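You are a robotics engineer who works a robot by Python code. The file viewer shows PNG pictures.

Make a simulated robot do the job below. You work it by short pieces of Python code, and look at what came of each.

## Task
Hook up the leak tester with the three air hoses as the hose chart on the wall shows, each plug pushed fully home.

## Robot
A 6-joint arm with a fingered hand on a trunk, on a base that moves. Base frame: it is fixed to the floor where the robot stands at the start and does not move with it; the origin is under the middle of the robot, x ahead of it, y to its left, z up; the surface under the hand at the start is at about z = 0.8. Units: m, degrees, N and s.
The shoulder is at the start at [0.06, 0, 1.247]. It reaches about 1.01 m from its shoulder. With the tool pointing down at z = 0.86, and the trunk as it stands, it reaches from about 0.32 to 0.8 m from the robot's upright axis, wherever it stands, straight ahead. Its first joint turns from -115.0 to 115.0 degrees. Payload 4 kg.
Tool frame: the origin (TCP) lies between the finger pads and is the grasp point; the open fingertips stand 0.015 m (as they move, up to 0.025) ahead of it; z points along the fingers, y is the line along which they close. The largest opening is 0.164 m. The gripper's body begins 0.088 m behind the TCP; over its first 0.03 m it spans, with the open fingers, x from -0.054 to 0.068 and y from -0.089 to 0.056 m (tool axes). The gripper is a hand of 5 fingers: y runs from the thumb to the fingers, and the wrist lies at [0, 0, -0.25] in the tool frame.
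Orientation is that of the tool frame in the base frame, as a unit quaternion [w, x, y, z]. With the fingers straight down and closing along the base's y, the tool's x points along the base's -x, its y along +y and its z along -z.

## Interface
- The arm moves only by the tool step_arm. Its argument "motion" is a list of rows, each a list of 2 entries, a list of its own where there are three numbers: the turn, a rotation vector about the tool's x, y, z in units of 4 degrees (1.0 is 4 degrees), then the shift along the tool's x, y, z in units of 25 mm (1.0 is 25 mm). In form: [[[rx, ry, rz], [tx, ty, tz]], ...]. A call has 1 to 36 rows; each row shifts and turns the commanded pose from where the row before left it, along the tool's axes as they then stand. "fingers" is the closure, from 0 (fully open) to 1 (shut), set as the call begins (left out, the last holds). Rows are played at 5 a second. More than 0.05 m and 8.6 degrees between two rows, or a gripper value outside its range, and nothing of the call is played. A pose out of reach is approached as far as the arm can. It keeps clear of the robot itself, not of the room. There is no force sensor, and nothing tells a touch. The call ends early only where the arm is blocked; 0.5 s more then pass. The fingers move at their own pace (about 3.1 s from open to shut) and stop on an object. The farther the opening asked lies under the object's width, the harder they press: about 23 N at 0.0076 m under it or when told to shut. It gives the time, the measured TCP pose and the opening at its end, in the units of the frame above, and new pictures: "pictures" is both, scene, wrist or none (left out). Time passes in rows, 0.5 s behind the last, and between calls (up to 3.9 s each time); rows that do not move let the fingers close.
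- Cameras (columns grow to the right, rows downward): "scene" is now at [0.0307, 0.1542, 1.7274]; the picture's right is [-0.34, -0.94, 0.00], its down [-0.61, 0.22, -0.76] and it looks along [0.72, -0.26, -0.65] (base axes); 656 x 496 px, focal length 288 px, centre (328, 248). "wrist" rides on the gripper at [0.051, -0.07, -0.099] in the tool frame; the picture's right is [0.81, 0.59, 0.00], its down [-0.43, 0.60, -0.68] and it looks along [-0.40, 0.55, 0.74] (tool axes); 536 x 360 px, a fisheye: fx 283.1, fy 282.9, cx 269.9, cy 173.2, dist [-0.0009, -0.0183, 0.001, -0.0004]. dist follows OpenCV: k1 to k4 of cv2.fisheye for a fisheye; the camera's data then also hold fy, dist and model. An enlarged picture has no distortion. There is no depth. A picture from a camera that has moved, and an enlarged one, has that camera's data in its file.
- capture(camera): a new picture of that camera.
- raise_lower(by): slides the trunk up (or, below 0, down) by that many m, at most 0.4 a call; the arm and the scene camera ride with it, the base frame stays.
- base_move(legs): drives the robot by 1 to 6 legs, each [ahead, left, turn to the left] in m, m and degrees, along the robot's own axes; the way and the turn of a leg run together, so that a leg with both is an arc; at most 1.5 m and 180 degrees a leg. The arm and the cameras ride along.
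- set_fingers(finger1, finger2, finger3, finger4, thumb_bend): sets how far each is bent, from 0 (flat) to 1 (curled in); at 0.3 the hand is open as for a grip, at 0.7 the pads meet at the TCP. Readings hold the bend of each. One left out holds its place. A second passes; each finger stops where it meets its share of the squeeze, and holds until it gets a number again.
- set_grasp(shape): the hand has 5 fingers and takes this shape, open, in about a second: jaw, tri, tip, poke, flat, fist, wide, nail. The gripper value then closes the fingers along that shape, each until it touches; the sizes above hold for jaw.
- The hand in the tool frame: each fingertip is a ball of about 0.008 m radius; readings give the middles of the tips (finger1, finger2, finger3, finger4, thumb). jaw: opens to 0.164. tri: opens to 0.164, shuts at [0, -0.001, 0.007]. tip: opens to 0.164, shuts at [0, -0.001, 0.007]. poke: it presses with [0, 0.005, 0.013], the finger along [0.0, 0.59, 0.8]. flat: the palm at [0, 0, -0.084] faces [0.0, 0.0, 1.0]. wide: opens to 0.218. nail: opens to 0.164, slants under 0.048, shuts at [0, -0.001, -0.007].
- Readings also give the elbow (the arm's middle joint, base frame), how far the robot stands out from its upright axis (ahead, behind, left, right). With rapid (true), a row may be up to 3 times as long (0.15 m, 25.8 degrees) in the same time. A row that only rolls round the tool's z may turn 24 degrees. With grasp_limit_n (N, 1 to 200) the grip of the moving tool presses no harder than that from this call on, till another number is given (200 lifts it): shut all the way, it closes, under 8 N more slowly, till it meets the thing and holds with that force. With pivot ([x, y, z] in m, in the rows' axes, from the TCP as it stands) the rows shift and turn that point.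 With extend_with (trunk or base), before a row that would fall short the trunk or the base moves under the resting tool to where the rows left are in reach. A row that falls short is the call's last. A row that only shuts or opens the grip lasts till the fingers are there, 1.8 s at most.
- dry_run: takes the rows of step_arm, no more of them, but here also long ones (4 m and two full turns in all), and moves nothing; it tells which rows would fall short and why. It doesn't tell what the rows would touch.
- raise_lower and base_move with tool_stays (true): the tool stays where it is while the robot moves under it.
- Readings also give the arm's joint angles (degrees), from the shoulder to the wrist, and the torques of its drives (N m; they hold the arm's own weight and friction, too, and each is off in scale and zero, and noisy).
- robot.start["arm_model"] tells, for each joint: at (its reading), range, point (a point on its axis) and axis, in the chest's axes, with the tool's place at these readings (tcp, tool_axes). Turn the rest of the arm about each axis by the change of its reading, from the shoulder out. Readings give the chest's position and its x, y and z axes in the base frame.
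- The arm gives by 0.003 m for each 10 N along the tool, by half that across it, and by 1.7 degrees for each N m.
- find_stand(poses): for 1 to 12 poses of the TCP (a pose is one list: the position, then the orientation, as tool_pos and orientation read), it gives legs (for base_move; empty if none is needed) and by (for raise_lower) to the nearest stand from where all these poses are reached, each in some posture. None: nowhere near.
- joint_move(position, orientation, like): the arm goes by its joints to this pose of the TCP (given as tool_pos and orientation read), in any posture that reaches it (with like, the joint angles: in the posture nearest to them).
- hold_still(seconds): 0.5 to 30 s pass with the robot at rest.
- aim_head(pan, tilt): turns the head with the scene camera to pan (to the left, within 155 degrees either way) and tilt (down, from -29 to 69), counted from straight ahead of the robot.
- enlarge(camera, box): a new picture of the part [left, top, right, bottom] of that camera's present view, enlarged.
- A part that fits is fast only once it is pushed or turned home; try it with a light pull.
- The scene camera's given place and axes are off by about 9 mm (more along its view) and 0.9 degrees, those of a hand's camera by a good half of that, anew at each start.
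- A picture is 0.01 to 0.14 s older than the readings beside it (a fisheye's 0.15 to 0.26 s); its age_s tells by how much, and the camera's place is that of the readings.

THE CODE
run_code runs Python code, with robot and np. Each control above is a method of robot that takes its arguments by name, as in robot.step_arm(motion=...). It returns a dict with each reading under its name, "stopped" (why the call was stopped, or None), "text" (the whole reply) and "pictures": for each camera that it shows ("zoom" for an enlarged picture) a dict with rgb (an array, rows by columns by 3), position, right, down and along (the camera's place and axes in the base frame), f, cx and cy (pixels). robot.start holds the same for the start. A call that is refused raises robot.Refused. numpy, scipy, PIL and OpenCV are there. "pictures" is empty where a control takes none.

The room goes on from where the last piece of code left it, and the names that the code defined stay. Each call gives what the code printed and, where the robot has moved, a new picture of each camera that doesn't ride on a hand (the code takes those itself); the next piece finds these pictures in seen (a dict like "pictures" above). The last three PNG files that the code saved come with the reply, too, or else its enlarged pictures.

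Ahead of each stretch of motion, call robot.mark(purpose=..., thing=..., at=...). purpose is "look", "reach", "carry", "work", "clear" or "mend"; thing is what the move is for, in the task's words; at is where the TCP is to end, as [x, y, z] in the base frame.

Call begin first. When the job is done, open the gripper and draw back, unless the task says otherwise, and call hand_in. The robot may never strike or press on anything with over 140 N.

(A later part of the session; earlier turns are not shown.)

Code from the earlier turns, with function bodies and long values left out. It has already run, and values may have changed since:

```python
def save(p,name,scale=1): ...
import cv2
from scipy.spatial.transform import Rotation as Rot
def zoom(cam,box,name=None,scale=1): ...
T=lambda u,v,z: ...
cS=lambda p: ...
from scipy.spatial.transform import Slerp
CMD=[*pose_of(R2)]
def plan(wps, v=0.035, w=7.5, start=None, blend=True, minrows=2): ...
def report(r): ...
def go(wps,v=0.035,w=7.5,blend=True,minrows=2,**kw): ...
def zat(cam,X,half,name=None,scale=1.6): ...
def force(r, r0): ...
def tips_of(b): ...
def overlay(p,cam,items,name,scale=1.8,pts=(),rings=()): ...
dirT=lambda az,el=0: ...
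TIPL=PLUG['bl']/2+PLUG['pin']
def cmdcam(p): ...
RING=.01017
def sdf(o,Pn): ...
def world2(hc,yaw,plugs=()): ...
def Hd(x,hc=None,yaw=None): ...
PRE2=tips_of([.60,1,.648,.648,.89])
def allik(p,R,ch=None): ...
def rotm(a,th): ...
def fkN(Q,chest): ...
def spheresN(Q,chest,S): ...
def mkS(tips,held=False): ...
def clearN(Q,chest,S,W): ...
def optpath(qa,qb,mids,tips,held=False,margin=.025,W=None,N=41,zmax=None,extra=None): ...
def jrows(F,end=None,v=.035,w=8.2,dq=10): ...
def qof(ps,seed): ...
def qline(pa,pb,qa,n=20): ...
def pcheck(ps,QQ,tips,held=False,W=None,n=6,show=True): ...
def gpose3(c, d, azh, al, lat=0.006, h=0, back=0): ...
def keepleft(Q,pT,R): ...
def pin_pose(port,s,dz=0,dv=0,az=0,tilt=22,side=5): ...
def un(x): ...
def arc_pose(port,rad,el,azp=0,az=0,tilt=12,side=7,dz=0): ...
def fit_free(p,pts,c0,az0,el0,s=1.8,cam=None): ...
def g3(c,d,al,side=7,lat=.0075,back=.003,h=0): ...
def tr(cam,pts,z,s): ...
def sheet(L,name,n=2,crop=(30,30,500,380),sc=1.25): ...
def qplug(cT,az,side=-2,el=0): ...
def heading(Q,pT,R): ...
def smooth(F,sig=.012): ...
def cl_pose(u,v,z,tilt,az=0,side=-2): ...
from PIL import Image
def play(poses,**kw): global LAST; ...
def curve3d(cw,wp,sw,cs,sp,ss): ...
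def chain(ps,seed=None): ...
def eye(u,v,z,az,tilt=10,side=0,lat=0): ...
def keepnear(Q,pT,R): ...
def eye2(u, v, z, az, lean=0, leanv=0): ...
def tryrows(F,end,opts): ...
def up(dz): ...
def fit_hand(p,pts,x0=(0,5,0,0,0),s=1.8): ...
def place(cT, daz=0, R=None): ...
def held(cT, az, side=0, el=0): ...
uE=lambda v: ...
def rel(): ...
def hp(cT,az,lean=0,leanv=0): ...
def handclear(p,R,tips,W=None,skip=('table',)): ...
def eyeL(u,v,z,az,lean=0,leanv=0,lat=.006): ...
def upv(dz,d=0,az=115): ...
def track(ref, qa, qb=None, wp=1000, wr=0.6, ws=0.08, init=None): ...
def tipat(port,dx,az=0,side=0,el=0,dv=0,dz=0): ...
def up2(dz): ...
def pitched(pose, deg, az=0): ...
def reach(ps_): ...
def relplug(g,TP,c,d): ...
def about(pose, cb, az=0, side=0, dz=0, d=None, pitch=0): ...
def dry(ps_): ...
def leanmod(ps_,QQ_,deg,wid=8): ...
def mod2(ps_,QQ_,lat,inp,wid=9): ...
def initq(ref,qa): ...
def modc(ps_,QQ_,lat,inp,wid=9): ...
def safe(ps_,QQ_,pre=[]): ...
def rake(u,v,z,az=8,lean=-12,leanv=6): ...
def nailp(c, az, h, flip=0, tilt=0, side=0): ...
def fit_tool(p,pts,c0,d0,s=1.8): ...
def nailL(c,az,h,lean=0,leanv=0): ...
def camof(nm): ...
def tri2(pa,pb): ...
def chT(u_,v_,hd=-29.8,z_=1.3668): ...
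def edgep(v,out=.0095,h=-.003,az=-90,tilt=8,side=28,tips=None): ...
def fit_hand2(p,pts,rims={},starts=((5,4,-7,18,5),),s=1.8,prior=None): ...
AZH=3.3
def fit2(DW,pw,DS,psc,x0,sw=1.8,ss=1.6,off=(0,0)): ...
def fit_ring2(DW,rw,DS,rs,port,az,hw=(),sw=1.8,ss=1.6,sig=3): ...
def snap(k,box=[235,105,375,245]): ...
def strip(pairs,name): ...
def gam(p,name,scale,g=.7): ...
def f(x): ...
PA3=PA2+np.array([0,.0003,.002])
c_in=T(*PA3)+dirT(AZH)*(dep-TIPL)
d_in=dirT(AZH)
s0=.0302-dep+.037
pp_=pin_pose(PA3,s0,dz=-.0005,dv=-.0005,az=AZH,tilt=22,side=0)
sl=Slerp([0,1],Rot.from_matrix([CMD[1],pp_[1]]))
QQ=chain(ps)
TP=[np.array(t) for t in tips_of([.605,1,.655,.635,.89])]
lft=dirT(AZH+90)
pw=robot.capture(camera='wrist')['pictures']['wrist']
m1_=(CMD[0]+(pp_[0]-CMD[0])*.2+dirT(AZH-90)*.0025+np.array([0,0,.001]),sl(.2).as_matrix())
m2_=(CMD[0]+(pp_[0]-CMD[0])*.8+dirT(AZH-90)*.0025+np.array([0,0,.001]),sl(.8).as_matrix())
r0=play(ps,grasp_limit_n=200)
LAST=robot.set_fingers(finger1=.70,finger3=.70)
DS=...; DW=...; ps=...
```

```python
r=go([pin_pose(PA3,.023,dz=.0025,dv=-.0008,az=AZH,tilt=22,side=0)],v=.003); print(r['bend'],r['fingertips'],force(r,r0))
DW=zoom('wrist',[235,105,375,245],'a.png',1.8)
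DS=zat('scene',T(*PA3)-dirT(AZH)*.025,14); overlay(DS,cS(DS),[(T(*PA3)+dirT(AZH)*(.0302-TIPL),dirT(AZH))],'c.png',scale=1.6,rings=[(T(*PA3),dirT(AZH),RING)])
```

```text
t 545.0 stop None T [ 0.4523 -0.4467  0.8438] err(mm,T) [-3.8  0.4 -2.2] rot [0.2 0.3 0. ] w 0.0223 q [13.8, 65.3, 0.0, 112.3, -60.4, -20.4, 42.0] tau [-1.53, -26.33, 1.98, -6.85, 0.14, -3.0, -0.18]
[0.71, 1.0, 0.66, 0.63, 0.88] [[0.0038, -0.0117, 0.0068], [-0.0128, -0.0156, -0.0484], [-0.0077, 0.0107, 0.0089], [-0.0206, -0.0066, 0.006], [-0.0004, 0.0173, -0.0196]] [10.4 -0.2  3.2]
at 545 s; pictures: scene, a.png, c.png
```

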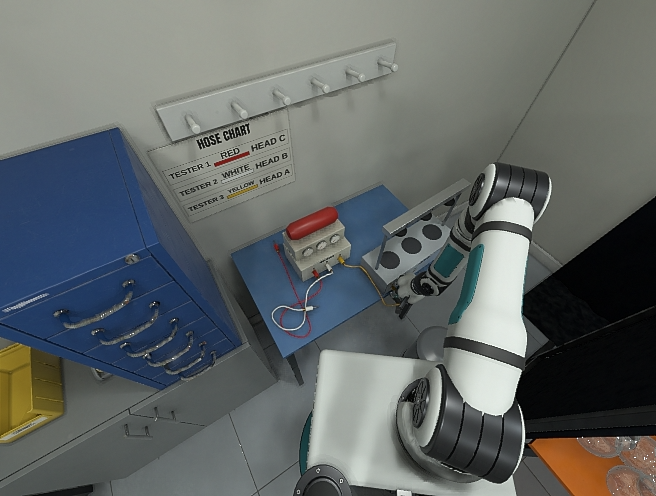

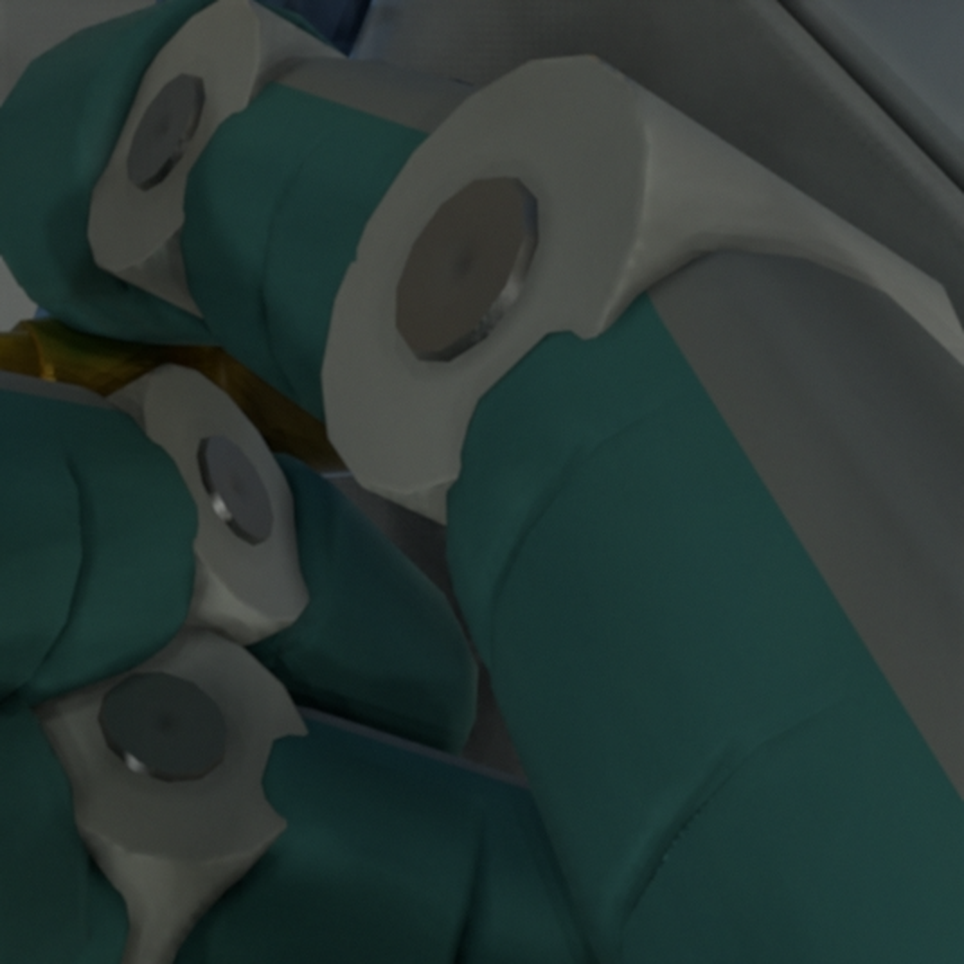

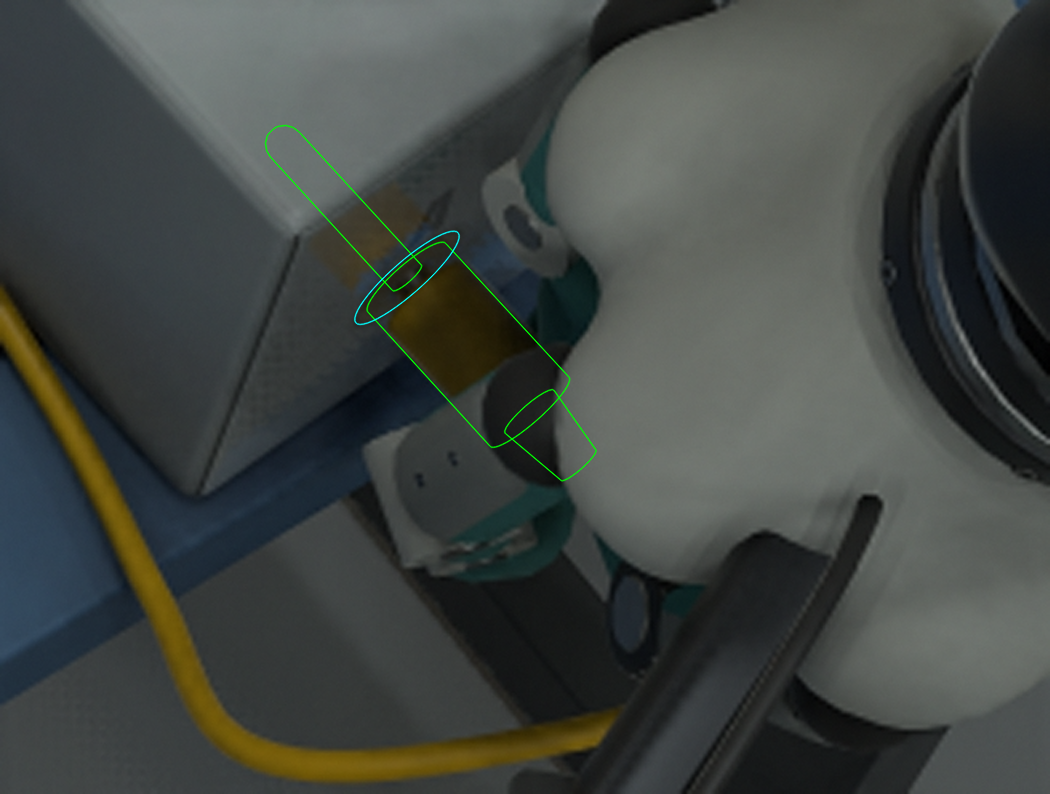

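```python
r=go([pin_pose(PA3,.0165,dz=.0028,dv=-.001,az=AZH,tilt=22,side=0)],v=.0025); print(r['bend'],r['fingertips'],force(r,r0))
DW=zoom('wrist',[235,105,375,245],'a.png',1.8)
DS=zat('scene',T(*PA3)-dirT(AZH)*.015,12); overlay(DS,cS(DS),[(T(*PA3)+dirT(AZH)*(.0302-TIPL),dirT(AZH))],'c.png',scale=1.6,rings=[(T(*PA3),dirT(AZH),RING)]); Image.fromarray(gam(DS['rgb']) if False else (255*(np.asarray(DS['rgb'])/255.)**.6).astype(np.uint8)).resize((1050,794)).save('b.png')
```

```text
t 546.2 stop None T [ 0.4601 -0.4476  0.8436] err(mm,T) [-2.5 -0.6 -2.7] rot [ 0.1  0.3 -0.1] w 0.0217 q [13.1, 65.3, 0.0, 111.8, -60.4, -20.2, 42.8] tau [-1.91, -26.78, 2.08, -6.39, 0.11, -2.72, -0.2]
[0.66, 1.0, 0.68, 0.63, 0.88] [[0.0107, -0.009, 0.0094], [-0.0128, -0.0156, -0.0484], [-0.0095, 0.0066, 0.0078], [-0.0206, -0.0066, 0.006], [0.0004, 0.0157, -0.016]] [9.2 0.4 4.4]
at 546 s; pictures: scene, a.png, c.png, b.png
```

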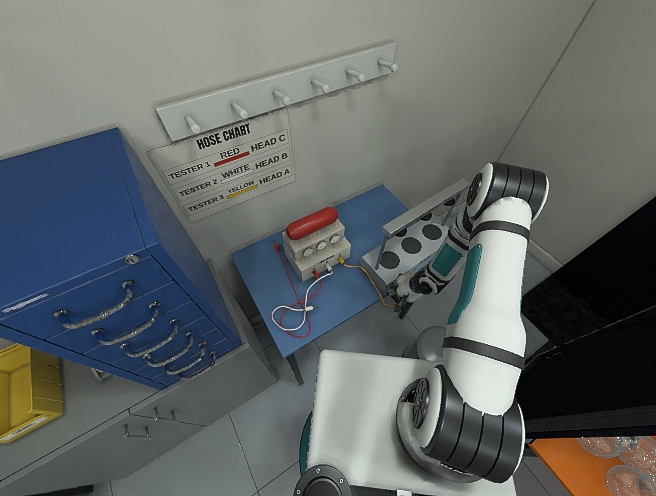

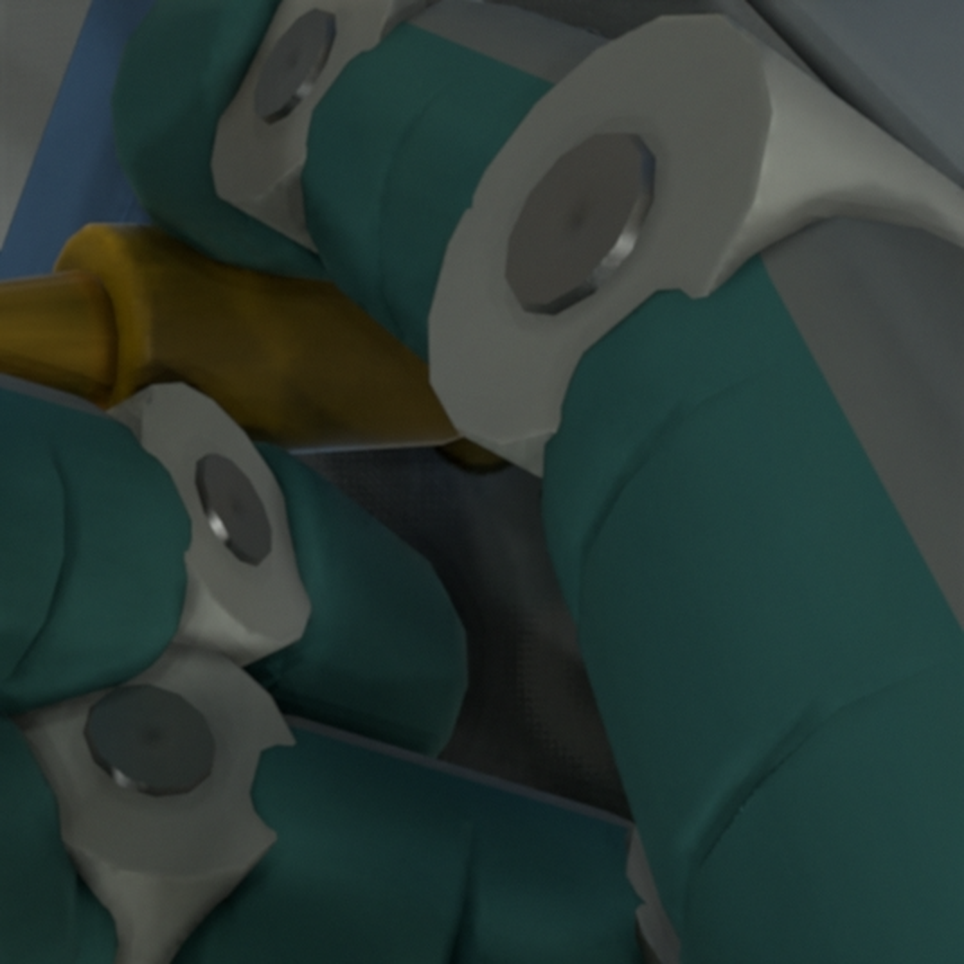

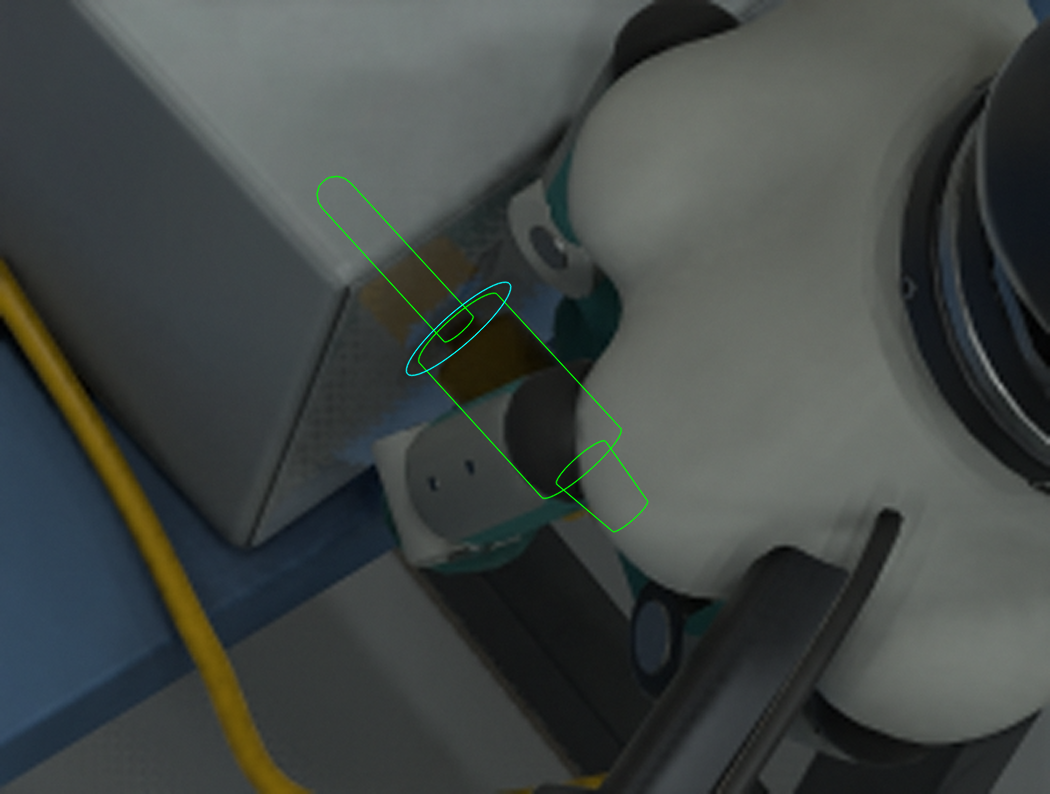

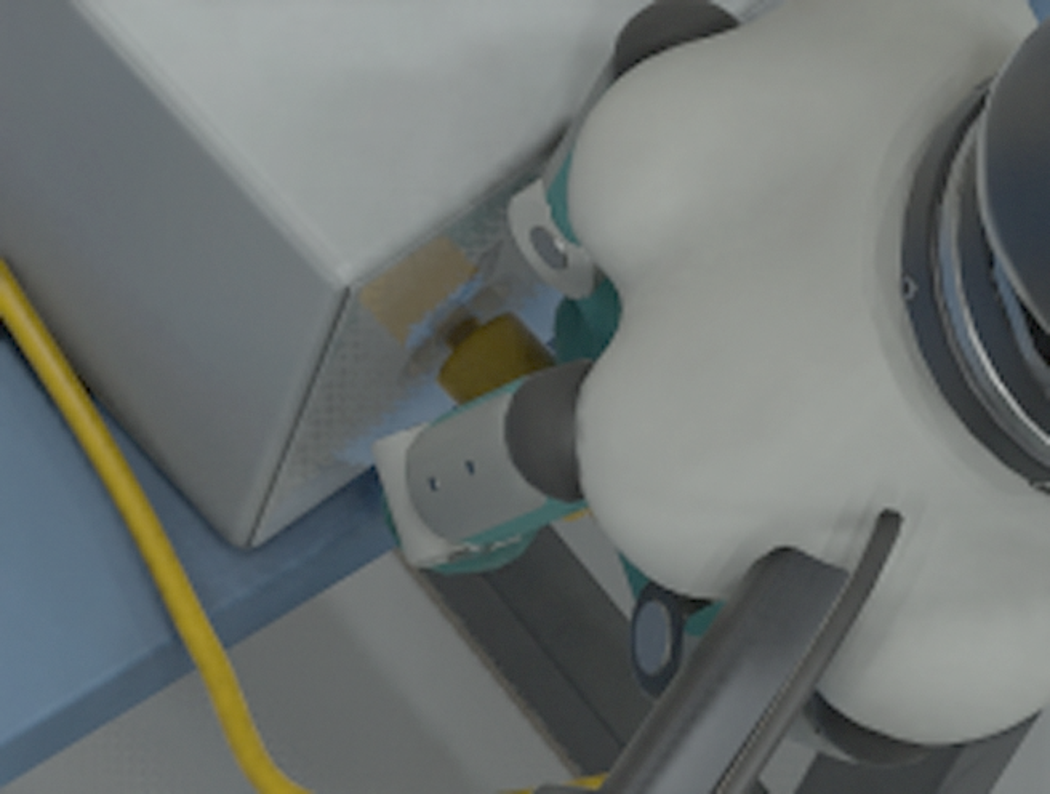

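```python
g=pin_pose(PA3,.0405,dz=-.0008,dv=-.0008,az=AZH,tilt=22,side=0)
robot.mark(purpose='mend',thing='yellow plug: ferrule behind the barrel',at=g[0].tolist())
LAST=robot.set_fingers(finger1=.61,finger3=.645,thumb_bend=.91); print(LAST['bend'],LAST['fingertips']); report(LAST)
r0=go([pin_pose(PA3,.024,dz=.0003,dv=-.002,az=AZH,tilt=22,side=0),pin_pose(PA3,.034,dz=0,dv=-.002,az=AZH,tilt=22,side=0),g],v=.007); print(r0['bend'],r0['fingertips'])
home=[(T(*PA3)+dirT(AZH)*(.0302-TIPL),dirT(AZH))]
DW=zoom('wrist',[235,105,375,245]); overlay(DW,cmdcam(DW),home,'a.png',rings=[(T(*PA3),dirT(AZH),RING)])
DS=zat('scene',T(*PA3)-dirT(AZH)*.015,12); overlay(DS,cS(DS),home,'c.png',scale=1.6,rings=[(T(*PA3),dirT(AZH),RING)])
```

```text
[0.61, 1.0, 0.65, 0.63, 0.87] [[0.0217, -0.0112, 0.0095], [-0.0127, -0.0179, -0.0457], [-0.0127, 0.0123, 0.0076], [-0.0206, -0.0066, 0.006], [-0.0009, 0.0155, -0.0171]]
t 547.5 stop None T [ 0.4625 -0.4479  0.8458] err(mm,T) [-0.  -1.  -0.5] rot [ 0.1 -0.3 -0. ] w 0.0285 q [13.1, 65.1, 0.0, 111.8, -60.7, -20.6, 43.1] tau [0.4, -22.11, 2.1, -2.66, -0.02, -0.59, -0.24]
t 549.2 stop None T [ 0.4398 -0.449   0.8417] err(mm,T) [ 1.2 -0.9 -1. ] rot [-0.1 -0.2  0.1] w 0.0283 q [15.8, 65.5, 0.0, 113.3, -59.3, -21.6, 38.6] tau [0.97, -22.09, 2.11, -2.29, 0.14, -0.27, -0.2]
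[0.61, 1.0, 0.64, 0.63, 0.87] [[0.0248, -0.0087, 0.0075], [-0.0133, -0.0163, -0.0486], [-0.0112, 0.0159, 0.0069], [-0.0206, -0.0066, 0.006], [0.0006, 0.0167, -0.0181]]
at 549 s; pictures: scene, a.png, c.png
```

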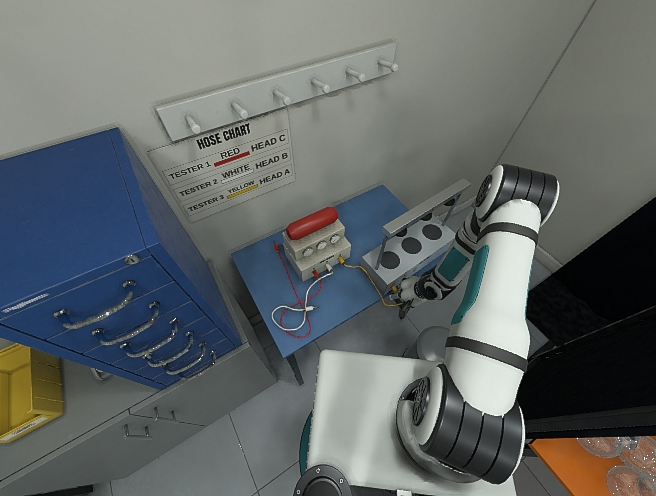

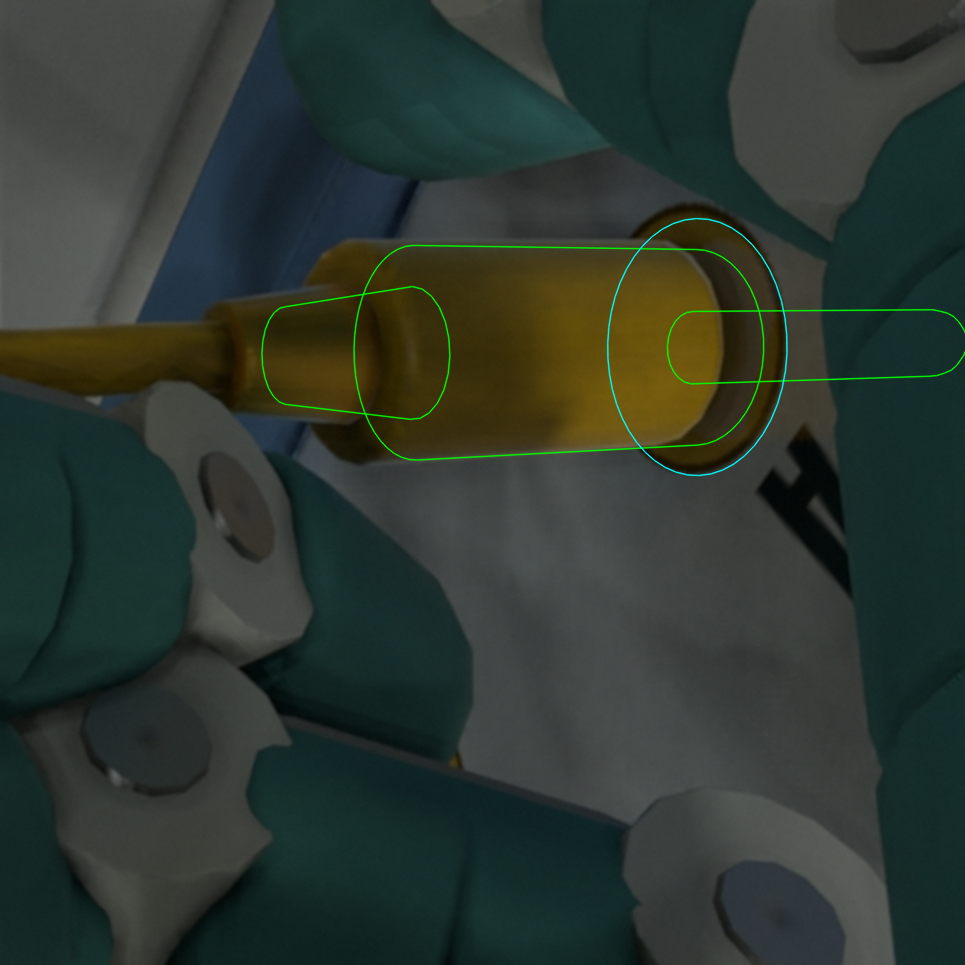

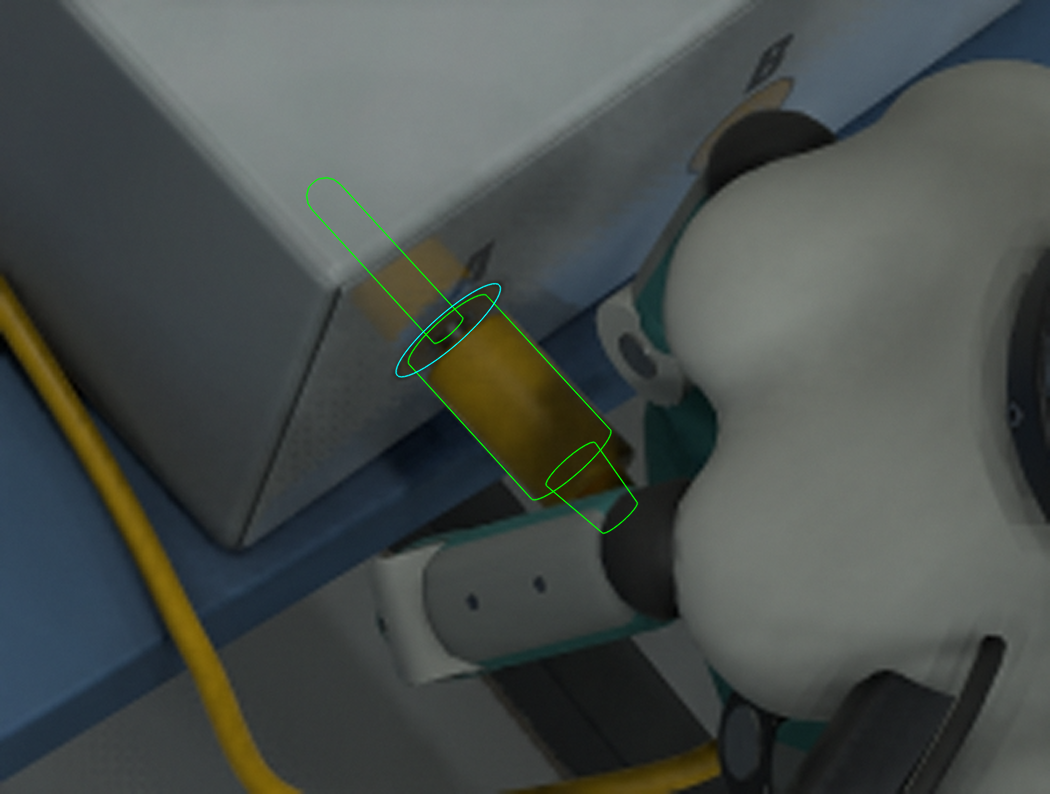

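```python
LAST=robot.set_fingers(finger1=.72,finger3=.72); print(LAST['bend'],LAST['fingertips']); report(LAST); print(force(LAST,r0))
g=pin_pose(PA3,.0235,dz=.0015,dv=-.0003,az=AZH,tilt=22,side=0)
robot.mark(purpose='work',thing='yellow plug: push home in test head port A',at=g[0].tolist())
r=go([g],v=.003); print(r['bend'],r['fingertips'],force(r,r0))
DW=zoom('wrist',[235,105,375,245],'a.png',1.8)
DS=zat('scene',T(*PA3)-dirT(AZH)*.015,12); overlay(DS,cS(DS),home,'c.png',scale=1.6,rings=[(T(*PA3),dirT(AZH),RING)])
def bright(p,name,s=1.6,g=.6): a=(255*(np.asarray(p['rgb'])/255.)**g).astype(np.uint8); Image.fromarray(cv2.resize(a,None,fx=s,fy=s,interpolation=cv2.INTER_CUBIC)).save(name)
bright(DS,'b.png')
```

```text
[0.68, 1.0, 0.71, 0.63, 0.86] [[0.0112, -0.0037, 0.0078], [-0.0123, -0.0157, -0.05], [-0.0047, 0.0061, 0.0065], [-0.0206, -0.0066, 0.006], [-0.0003, 0.0178, -0.0199]]
t 550.5 stop None T [ 0.4403 -0.449   0.8415] err(mm,T) [ 1.7 -0.9 -1.2] rot [-0.1 -0.2  0. ] w 0.021 q [15.8, 65.5, 0.0, 113.4, -59.1, -21.6, 38.4] tau [1.73, -21.34, 2.02, -0.7, 0.08, -0.01, -0.28]
[-2.6  1.3  2.2]
t 552.6 stop None T [ 0.4512 -0.4469  0.8429] err(mm,T) [-4.4 -0.3 -2.1] rot [ 0.2  0.4 -0.1] w 0.0216 q [13.9, 65.4, 0.0, 112.5, -59.9, -20.5, 41.4] tau [-3.3, -26.26, 2.01, -6.51, -0.06, -3.49, -0.21]
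[0.71, 1.0, 0.71, 0.63, 0.86] [[0.004, -0.0087, 0.0057], [-0.0123, -0.0157, -0.05], [-0.0098, 0.0017, 0.0048], [-0.0221, -0.0069, 0.0066], [-0.0003, 0.0178, -0.0199]] [12.4  2.3  2.8]
at 553 s; pictures: scene, a.png, c.png, b.png
```

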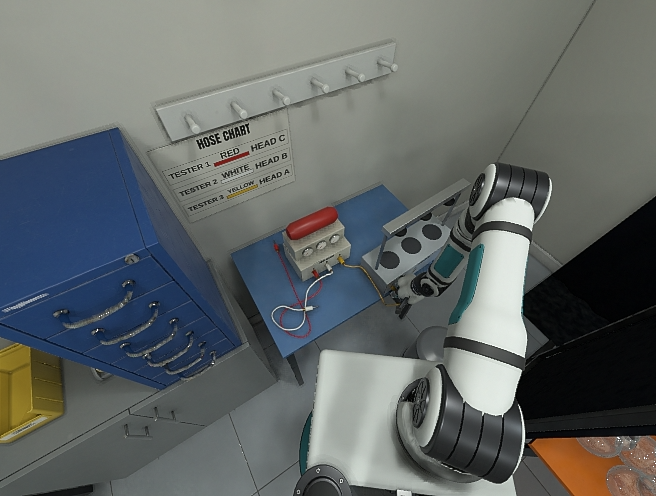

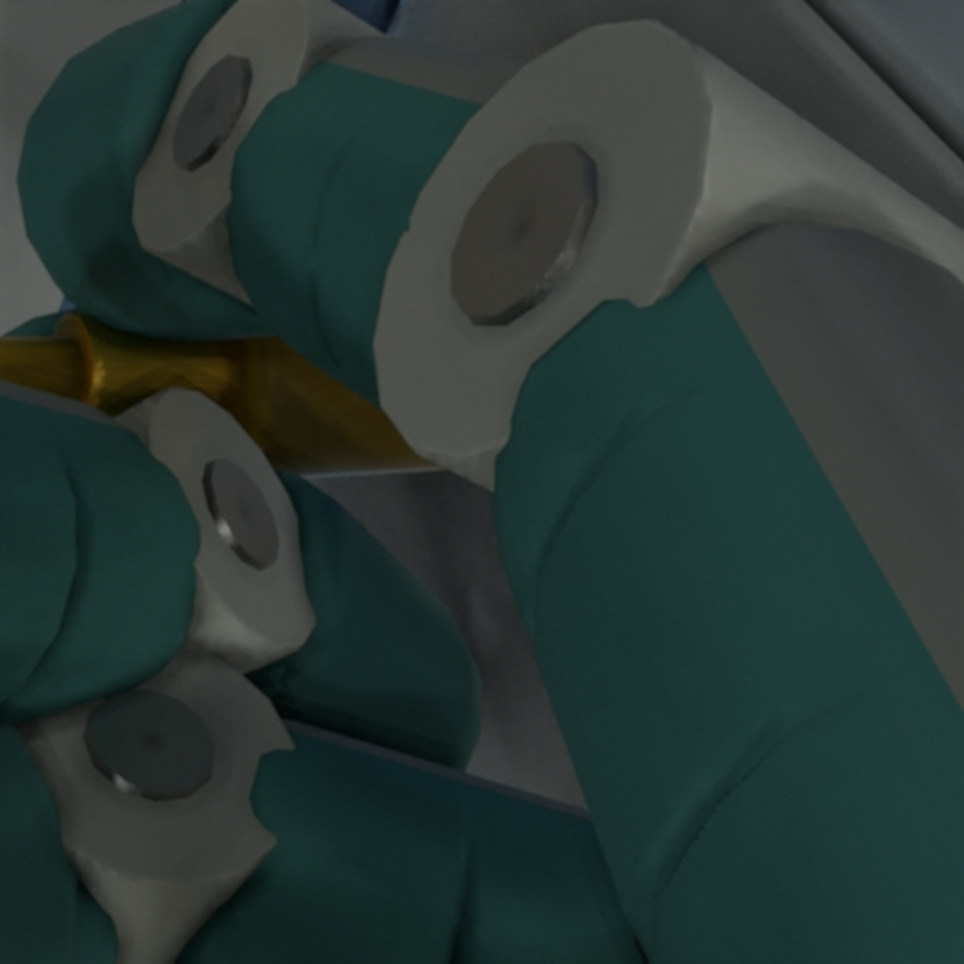

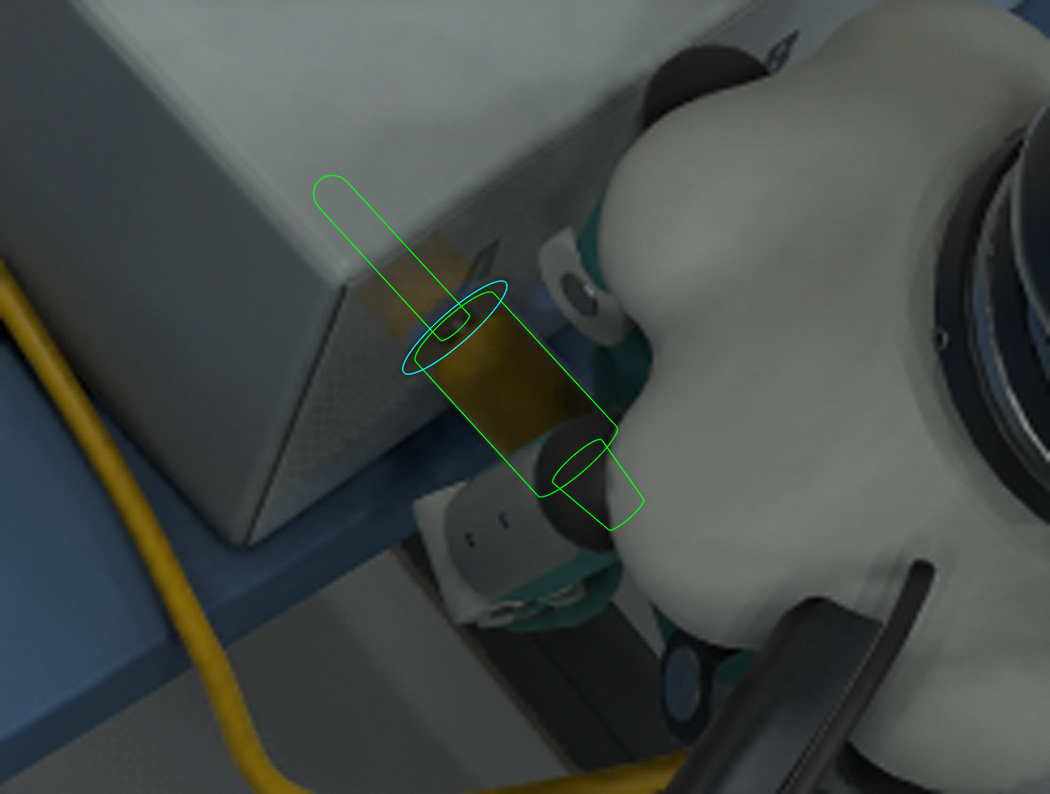

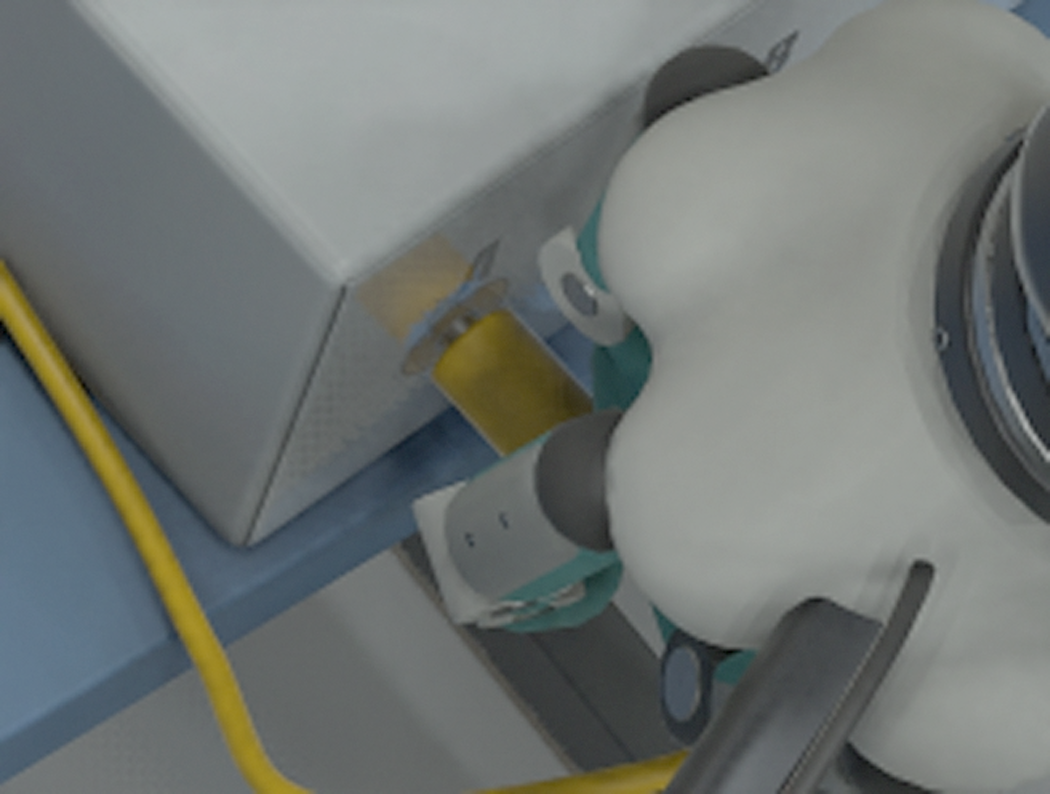

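```python
g=pin_pose(PA3,.0175,dz=.002,dv=0,az=AZH,tilt=22,side=0)
r=go([g],v=.002); print(r['bend'],r['fingertips'],force(r,r0))
DW=zoom('wrist',[235,105,375,245],'a.png',1.8)
DS=zat('scene',T(*PA3)-dirT(AZH)*.015,12); overlay(DS,cS(DS),home,'c.png',scale=1.6,rings=[(T(*PA3),dirT(AZH),RING)])
bright(DS,'b.png')
```

```text
t 553.8 stop None T [ 0.4556 -0.4471  0.8427] err(mm,T) [-5.9 -1.2 -2.8] rot [ 0.2  0.4 -0.1] w 0.0209 q [13.3, 65.4, 0.0, 112.0, -60.2, -20.2, 42.5] tau [-4.63, -27.34, 2.04, -6.61, 0.08, -4.09, -0.24]
[0.71, 1.0, 0.72, 0.62, 0.87] [[0.003, -0.0095, 0.004], [-0.0123, -0.0157, -0.05], [-0.0102, -0.0006, 0.0045], [-0.0215, -0.0077, 0.007], [-0.0003, 0.0178, -0.0199]] [14.2  3.7  4.5]
at 554 s; pictures: scene, a.png, c.png, b.png
```

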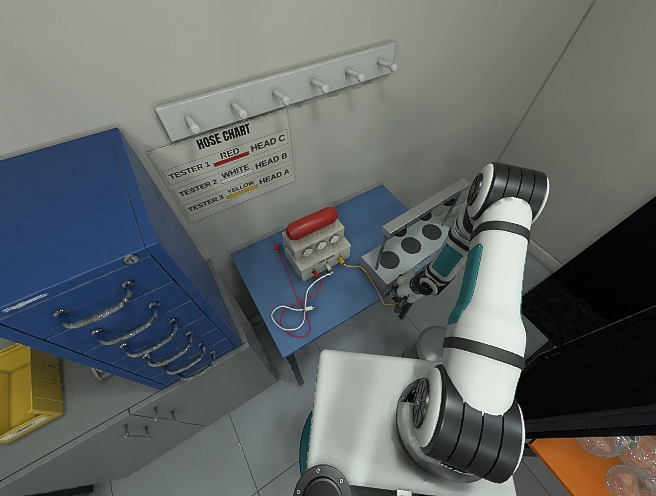

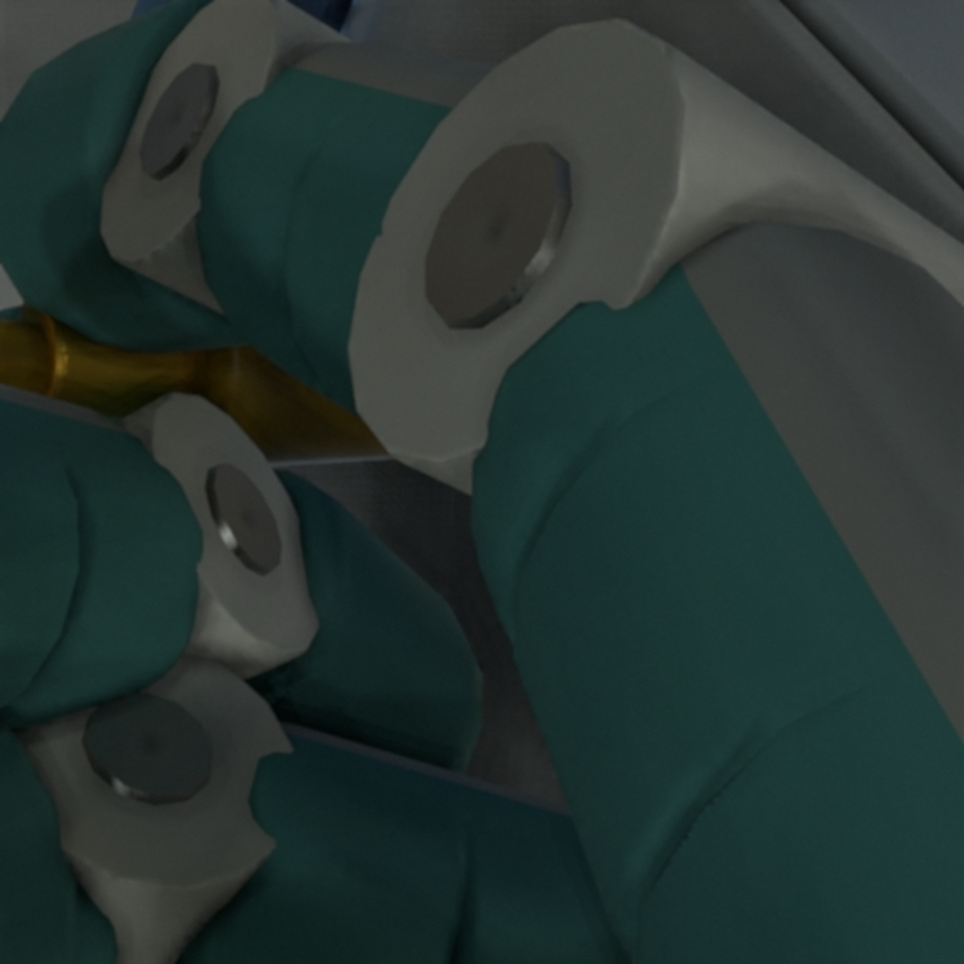

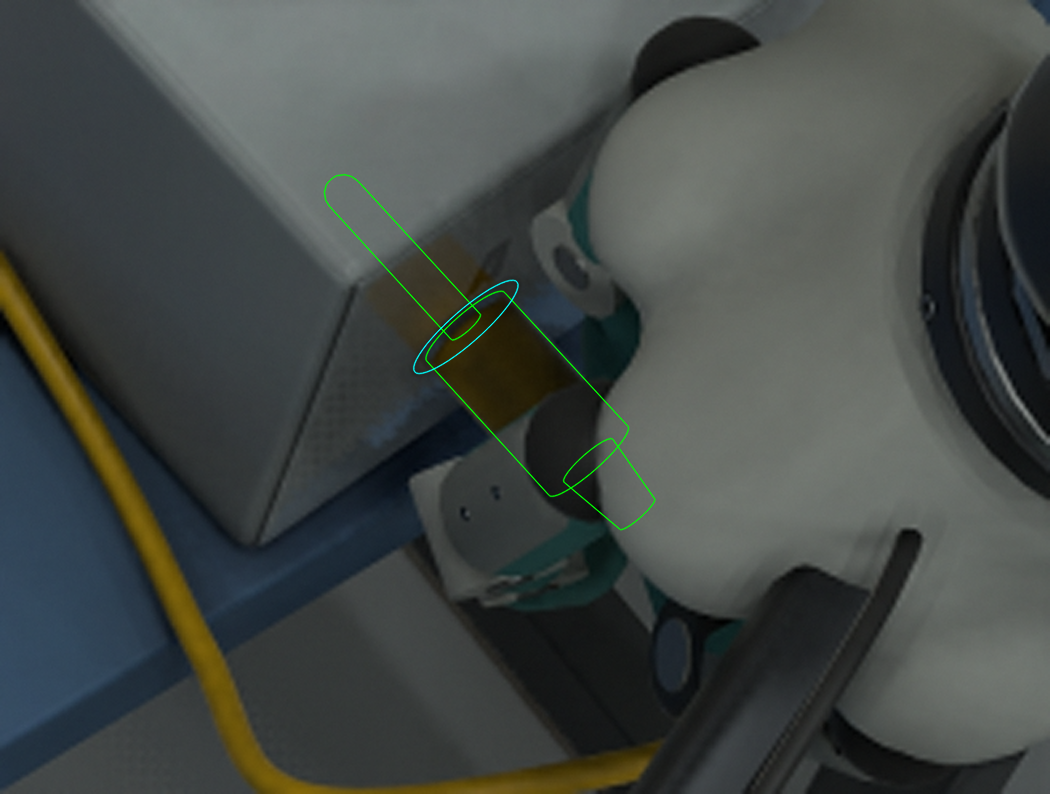

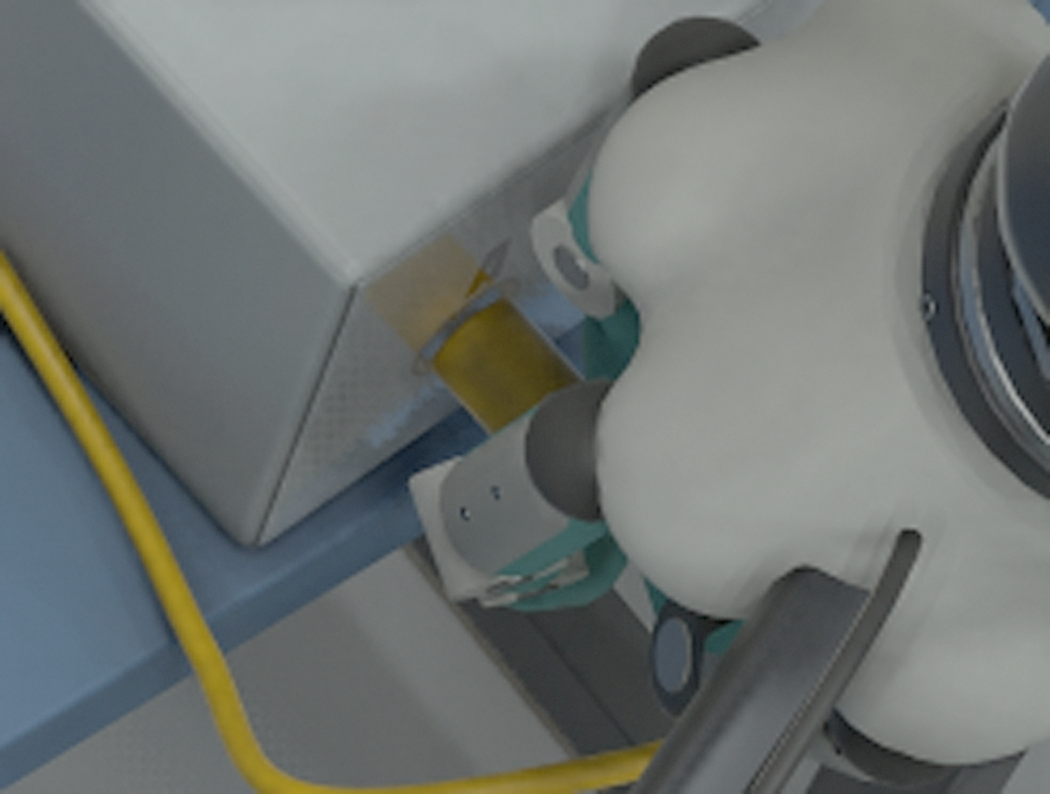

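```python
g=pin_pose(PA3,.0125,dz=.0025,dv=0,az=AZH,tilt=22,side=0)
r=go([g],v=.002); print(r['bend'],r['fingertips'],force(r,r0))
DW=zoom('wrist',[235,105,375,245],'a.png',1.8)
DS=zat('scene',T(*PA3)-dirT(AZH)*.015,12); overlay(DS,cS(DS),home,'c.png',scale=1.6,rings=[(T(*PA3),dirT(AZH),RING)])
bright(DS,'b.png')
```

```text
t 554.7 stop None T [ 0.4586 -0.4466  0.8431] err(mm,T) [-7.9 -0.9 -2.9] rot [ 0.1  0.5 -0.1] w 0.0214 q [12.9, 65.4, 0.0, 111.6, -60.9, -19.9, 43.6] tau [-5.36, -28.26, 2.02, -8.56, 0.18, -4.76, -0.22]
[0.72, 1.0, 0.73, 0.62, 0.87] [[0.0015, -0.0105, 0.0039], [-0.0123, -0.0157, -0.05], [-0.0102, -0.0029, 0.0038], [-0.0231, -0.0077, 0.0071], [-0.0003, 0.0178, -0.0199]] [18.   2.7  2.9]
at 555 s; pictures: scene, a.png, c.png, b.png
```

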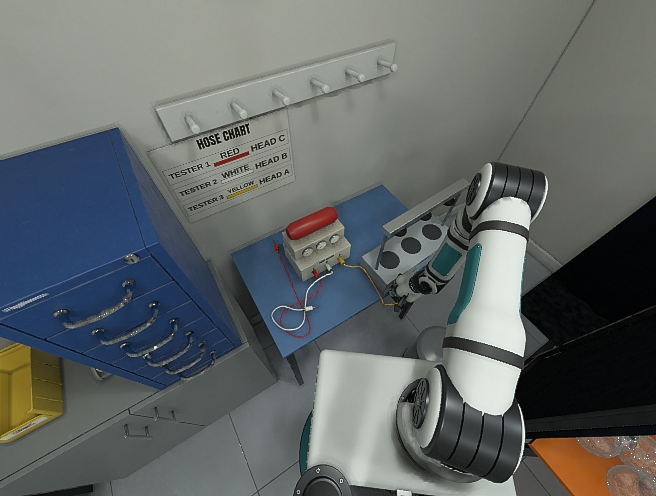

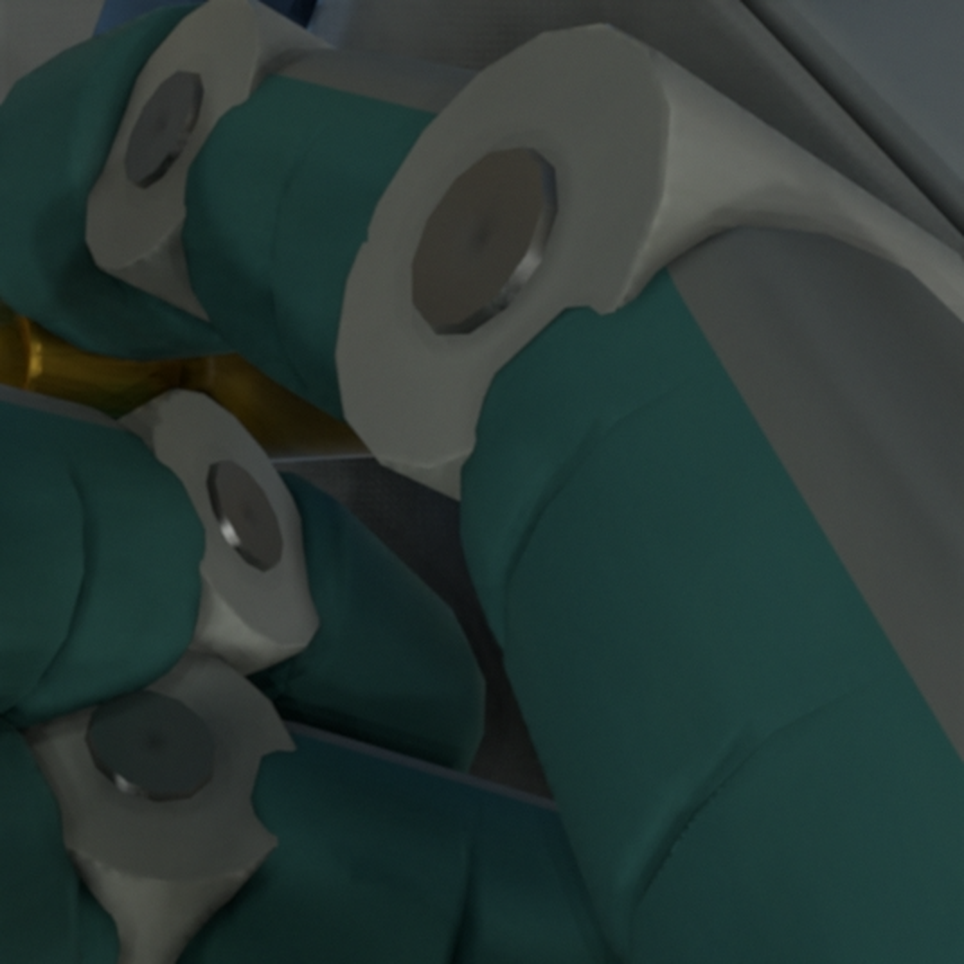

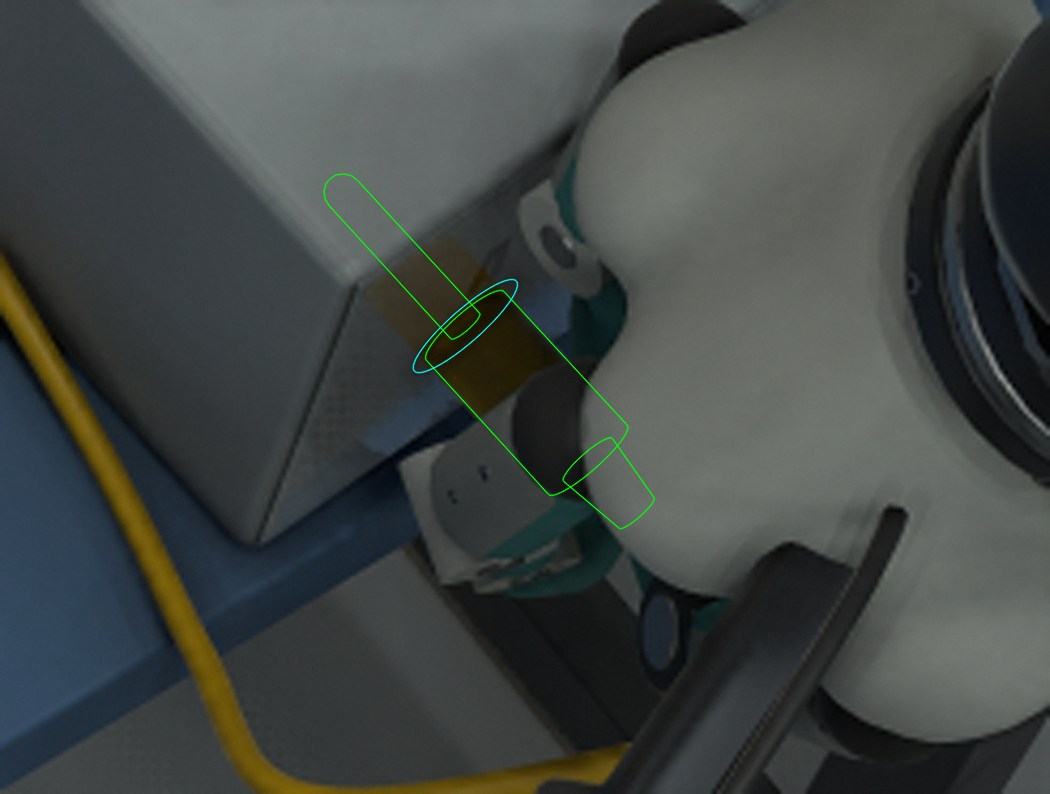

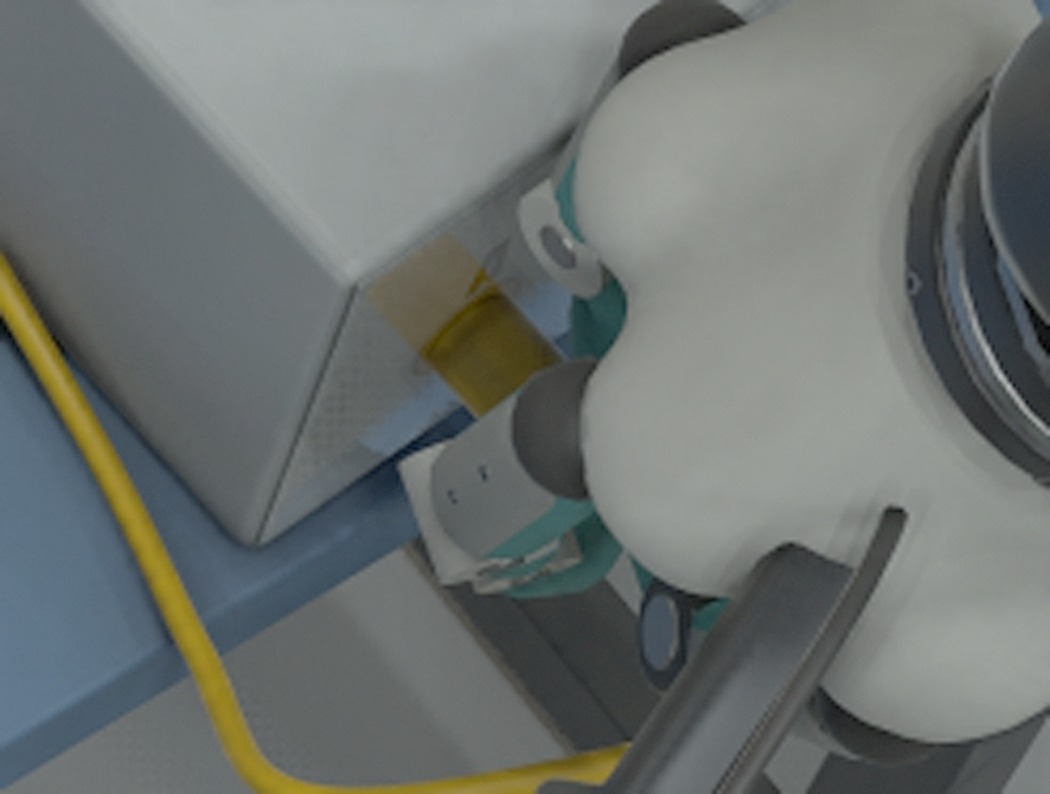

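```python
g=pin_pose(PA3,.041,dz=0,dv=-.0004,az=AZH,tilt=22,side=0)
robot.mark(purpose='work',thing='light pull on yellow plug in test head port A',at=g[0].tolist())
r=go([g],v=.007); print(r['bend'],r['fingertips'],force(r,r0))
DS=zat('scene',T(*PA3)-dirT(AZH)*.015,12); bright(DS,'b.png')
pw=robot.capture(camera='wrist')['pictures']['wrist']; save(pw,'c.png',2)
DS2=zat('scene',T(.68,-.20,.80),62,'a.png',2.0)
```

```text
t 556.3 stop None T [ 0.4423 -0.4471  0.8421] err(mm,T) [ 4.2  0.6 -1.4] rot [ 0.  -0.2  0.1] w 0.017 q [15.6, 65.5, 0.0, 113.4, -58.8, -21.7, 38.3] tau [3.17, -21.07, 1.91, -0.4, 0.18, 0.64, -0.27]
[0.7, 1.0, 0.7, 0.63, 0.88] [[0.0093, -0.0011, 0.0067], [-0.0123, -0.0157, -0.05], [-0.0016, 0.0085, 0.0059], [-0.0212, -0.0064, 0.0058], [0.0004, 0.0165, -0.0176]] [-5.5 -0.2  2.4]
at 556 s; pictures: scene, b.png, c.png, a.png
```

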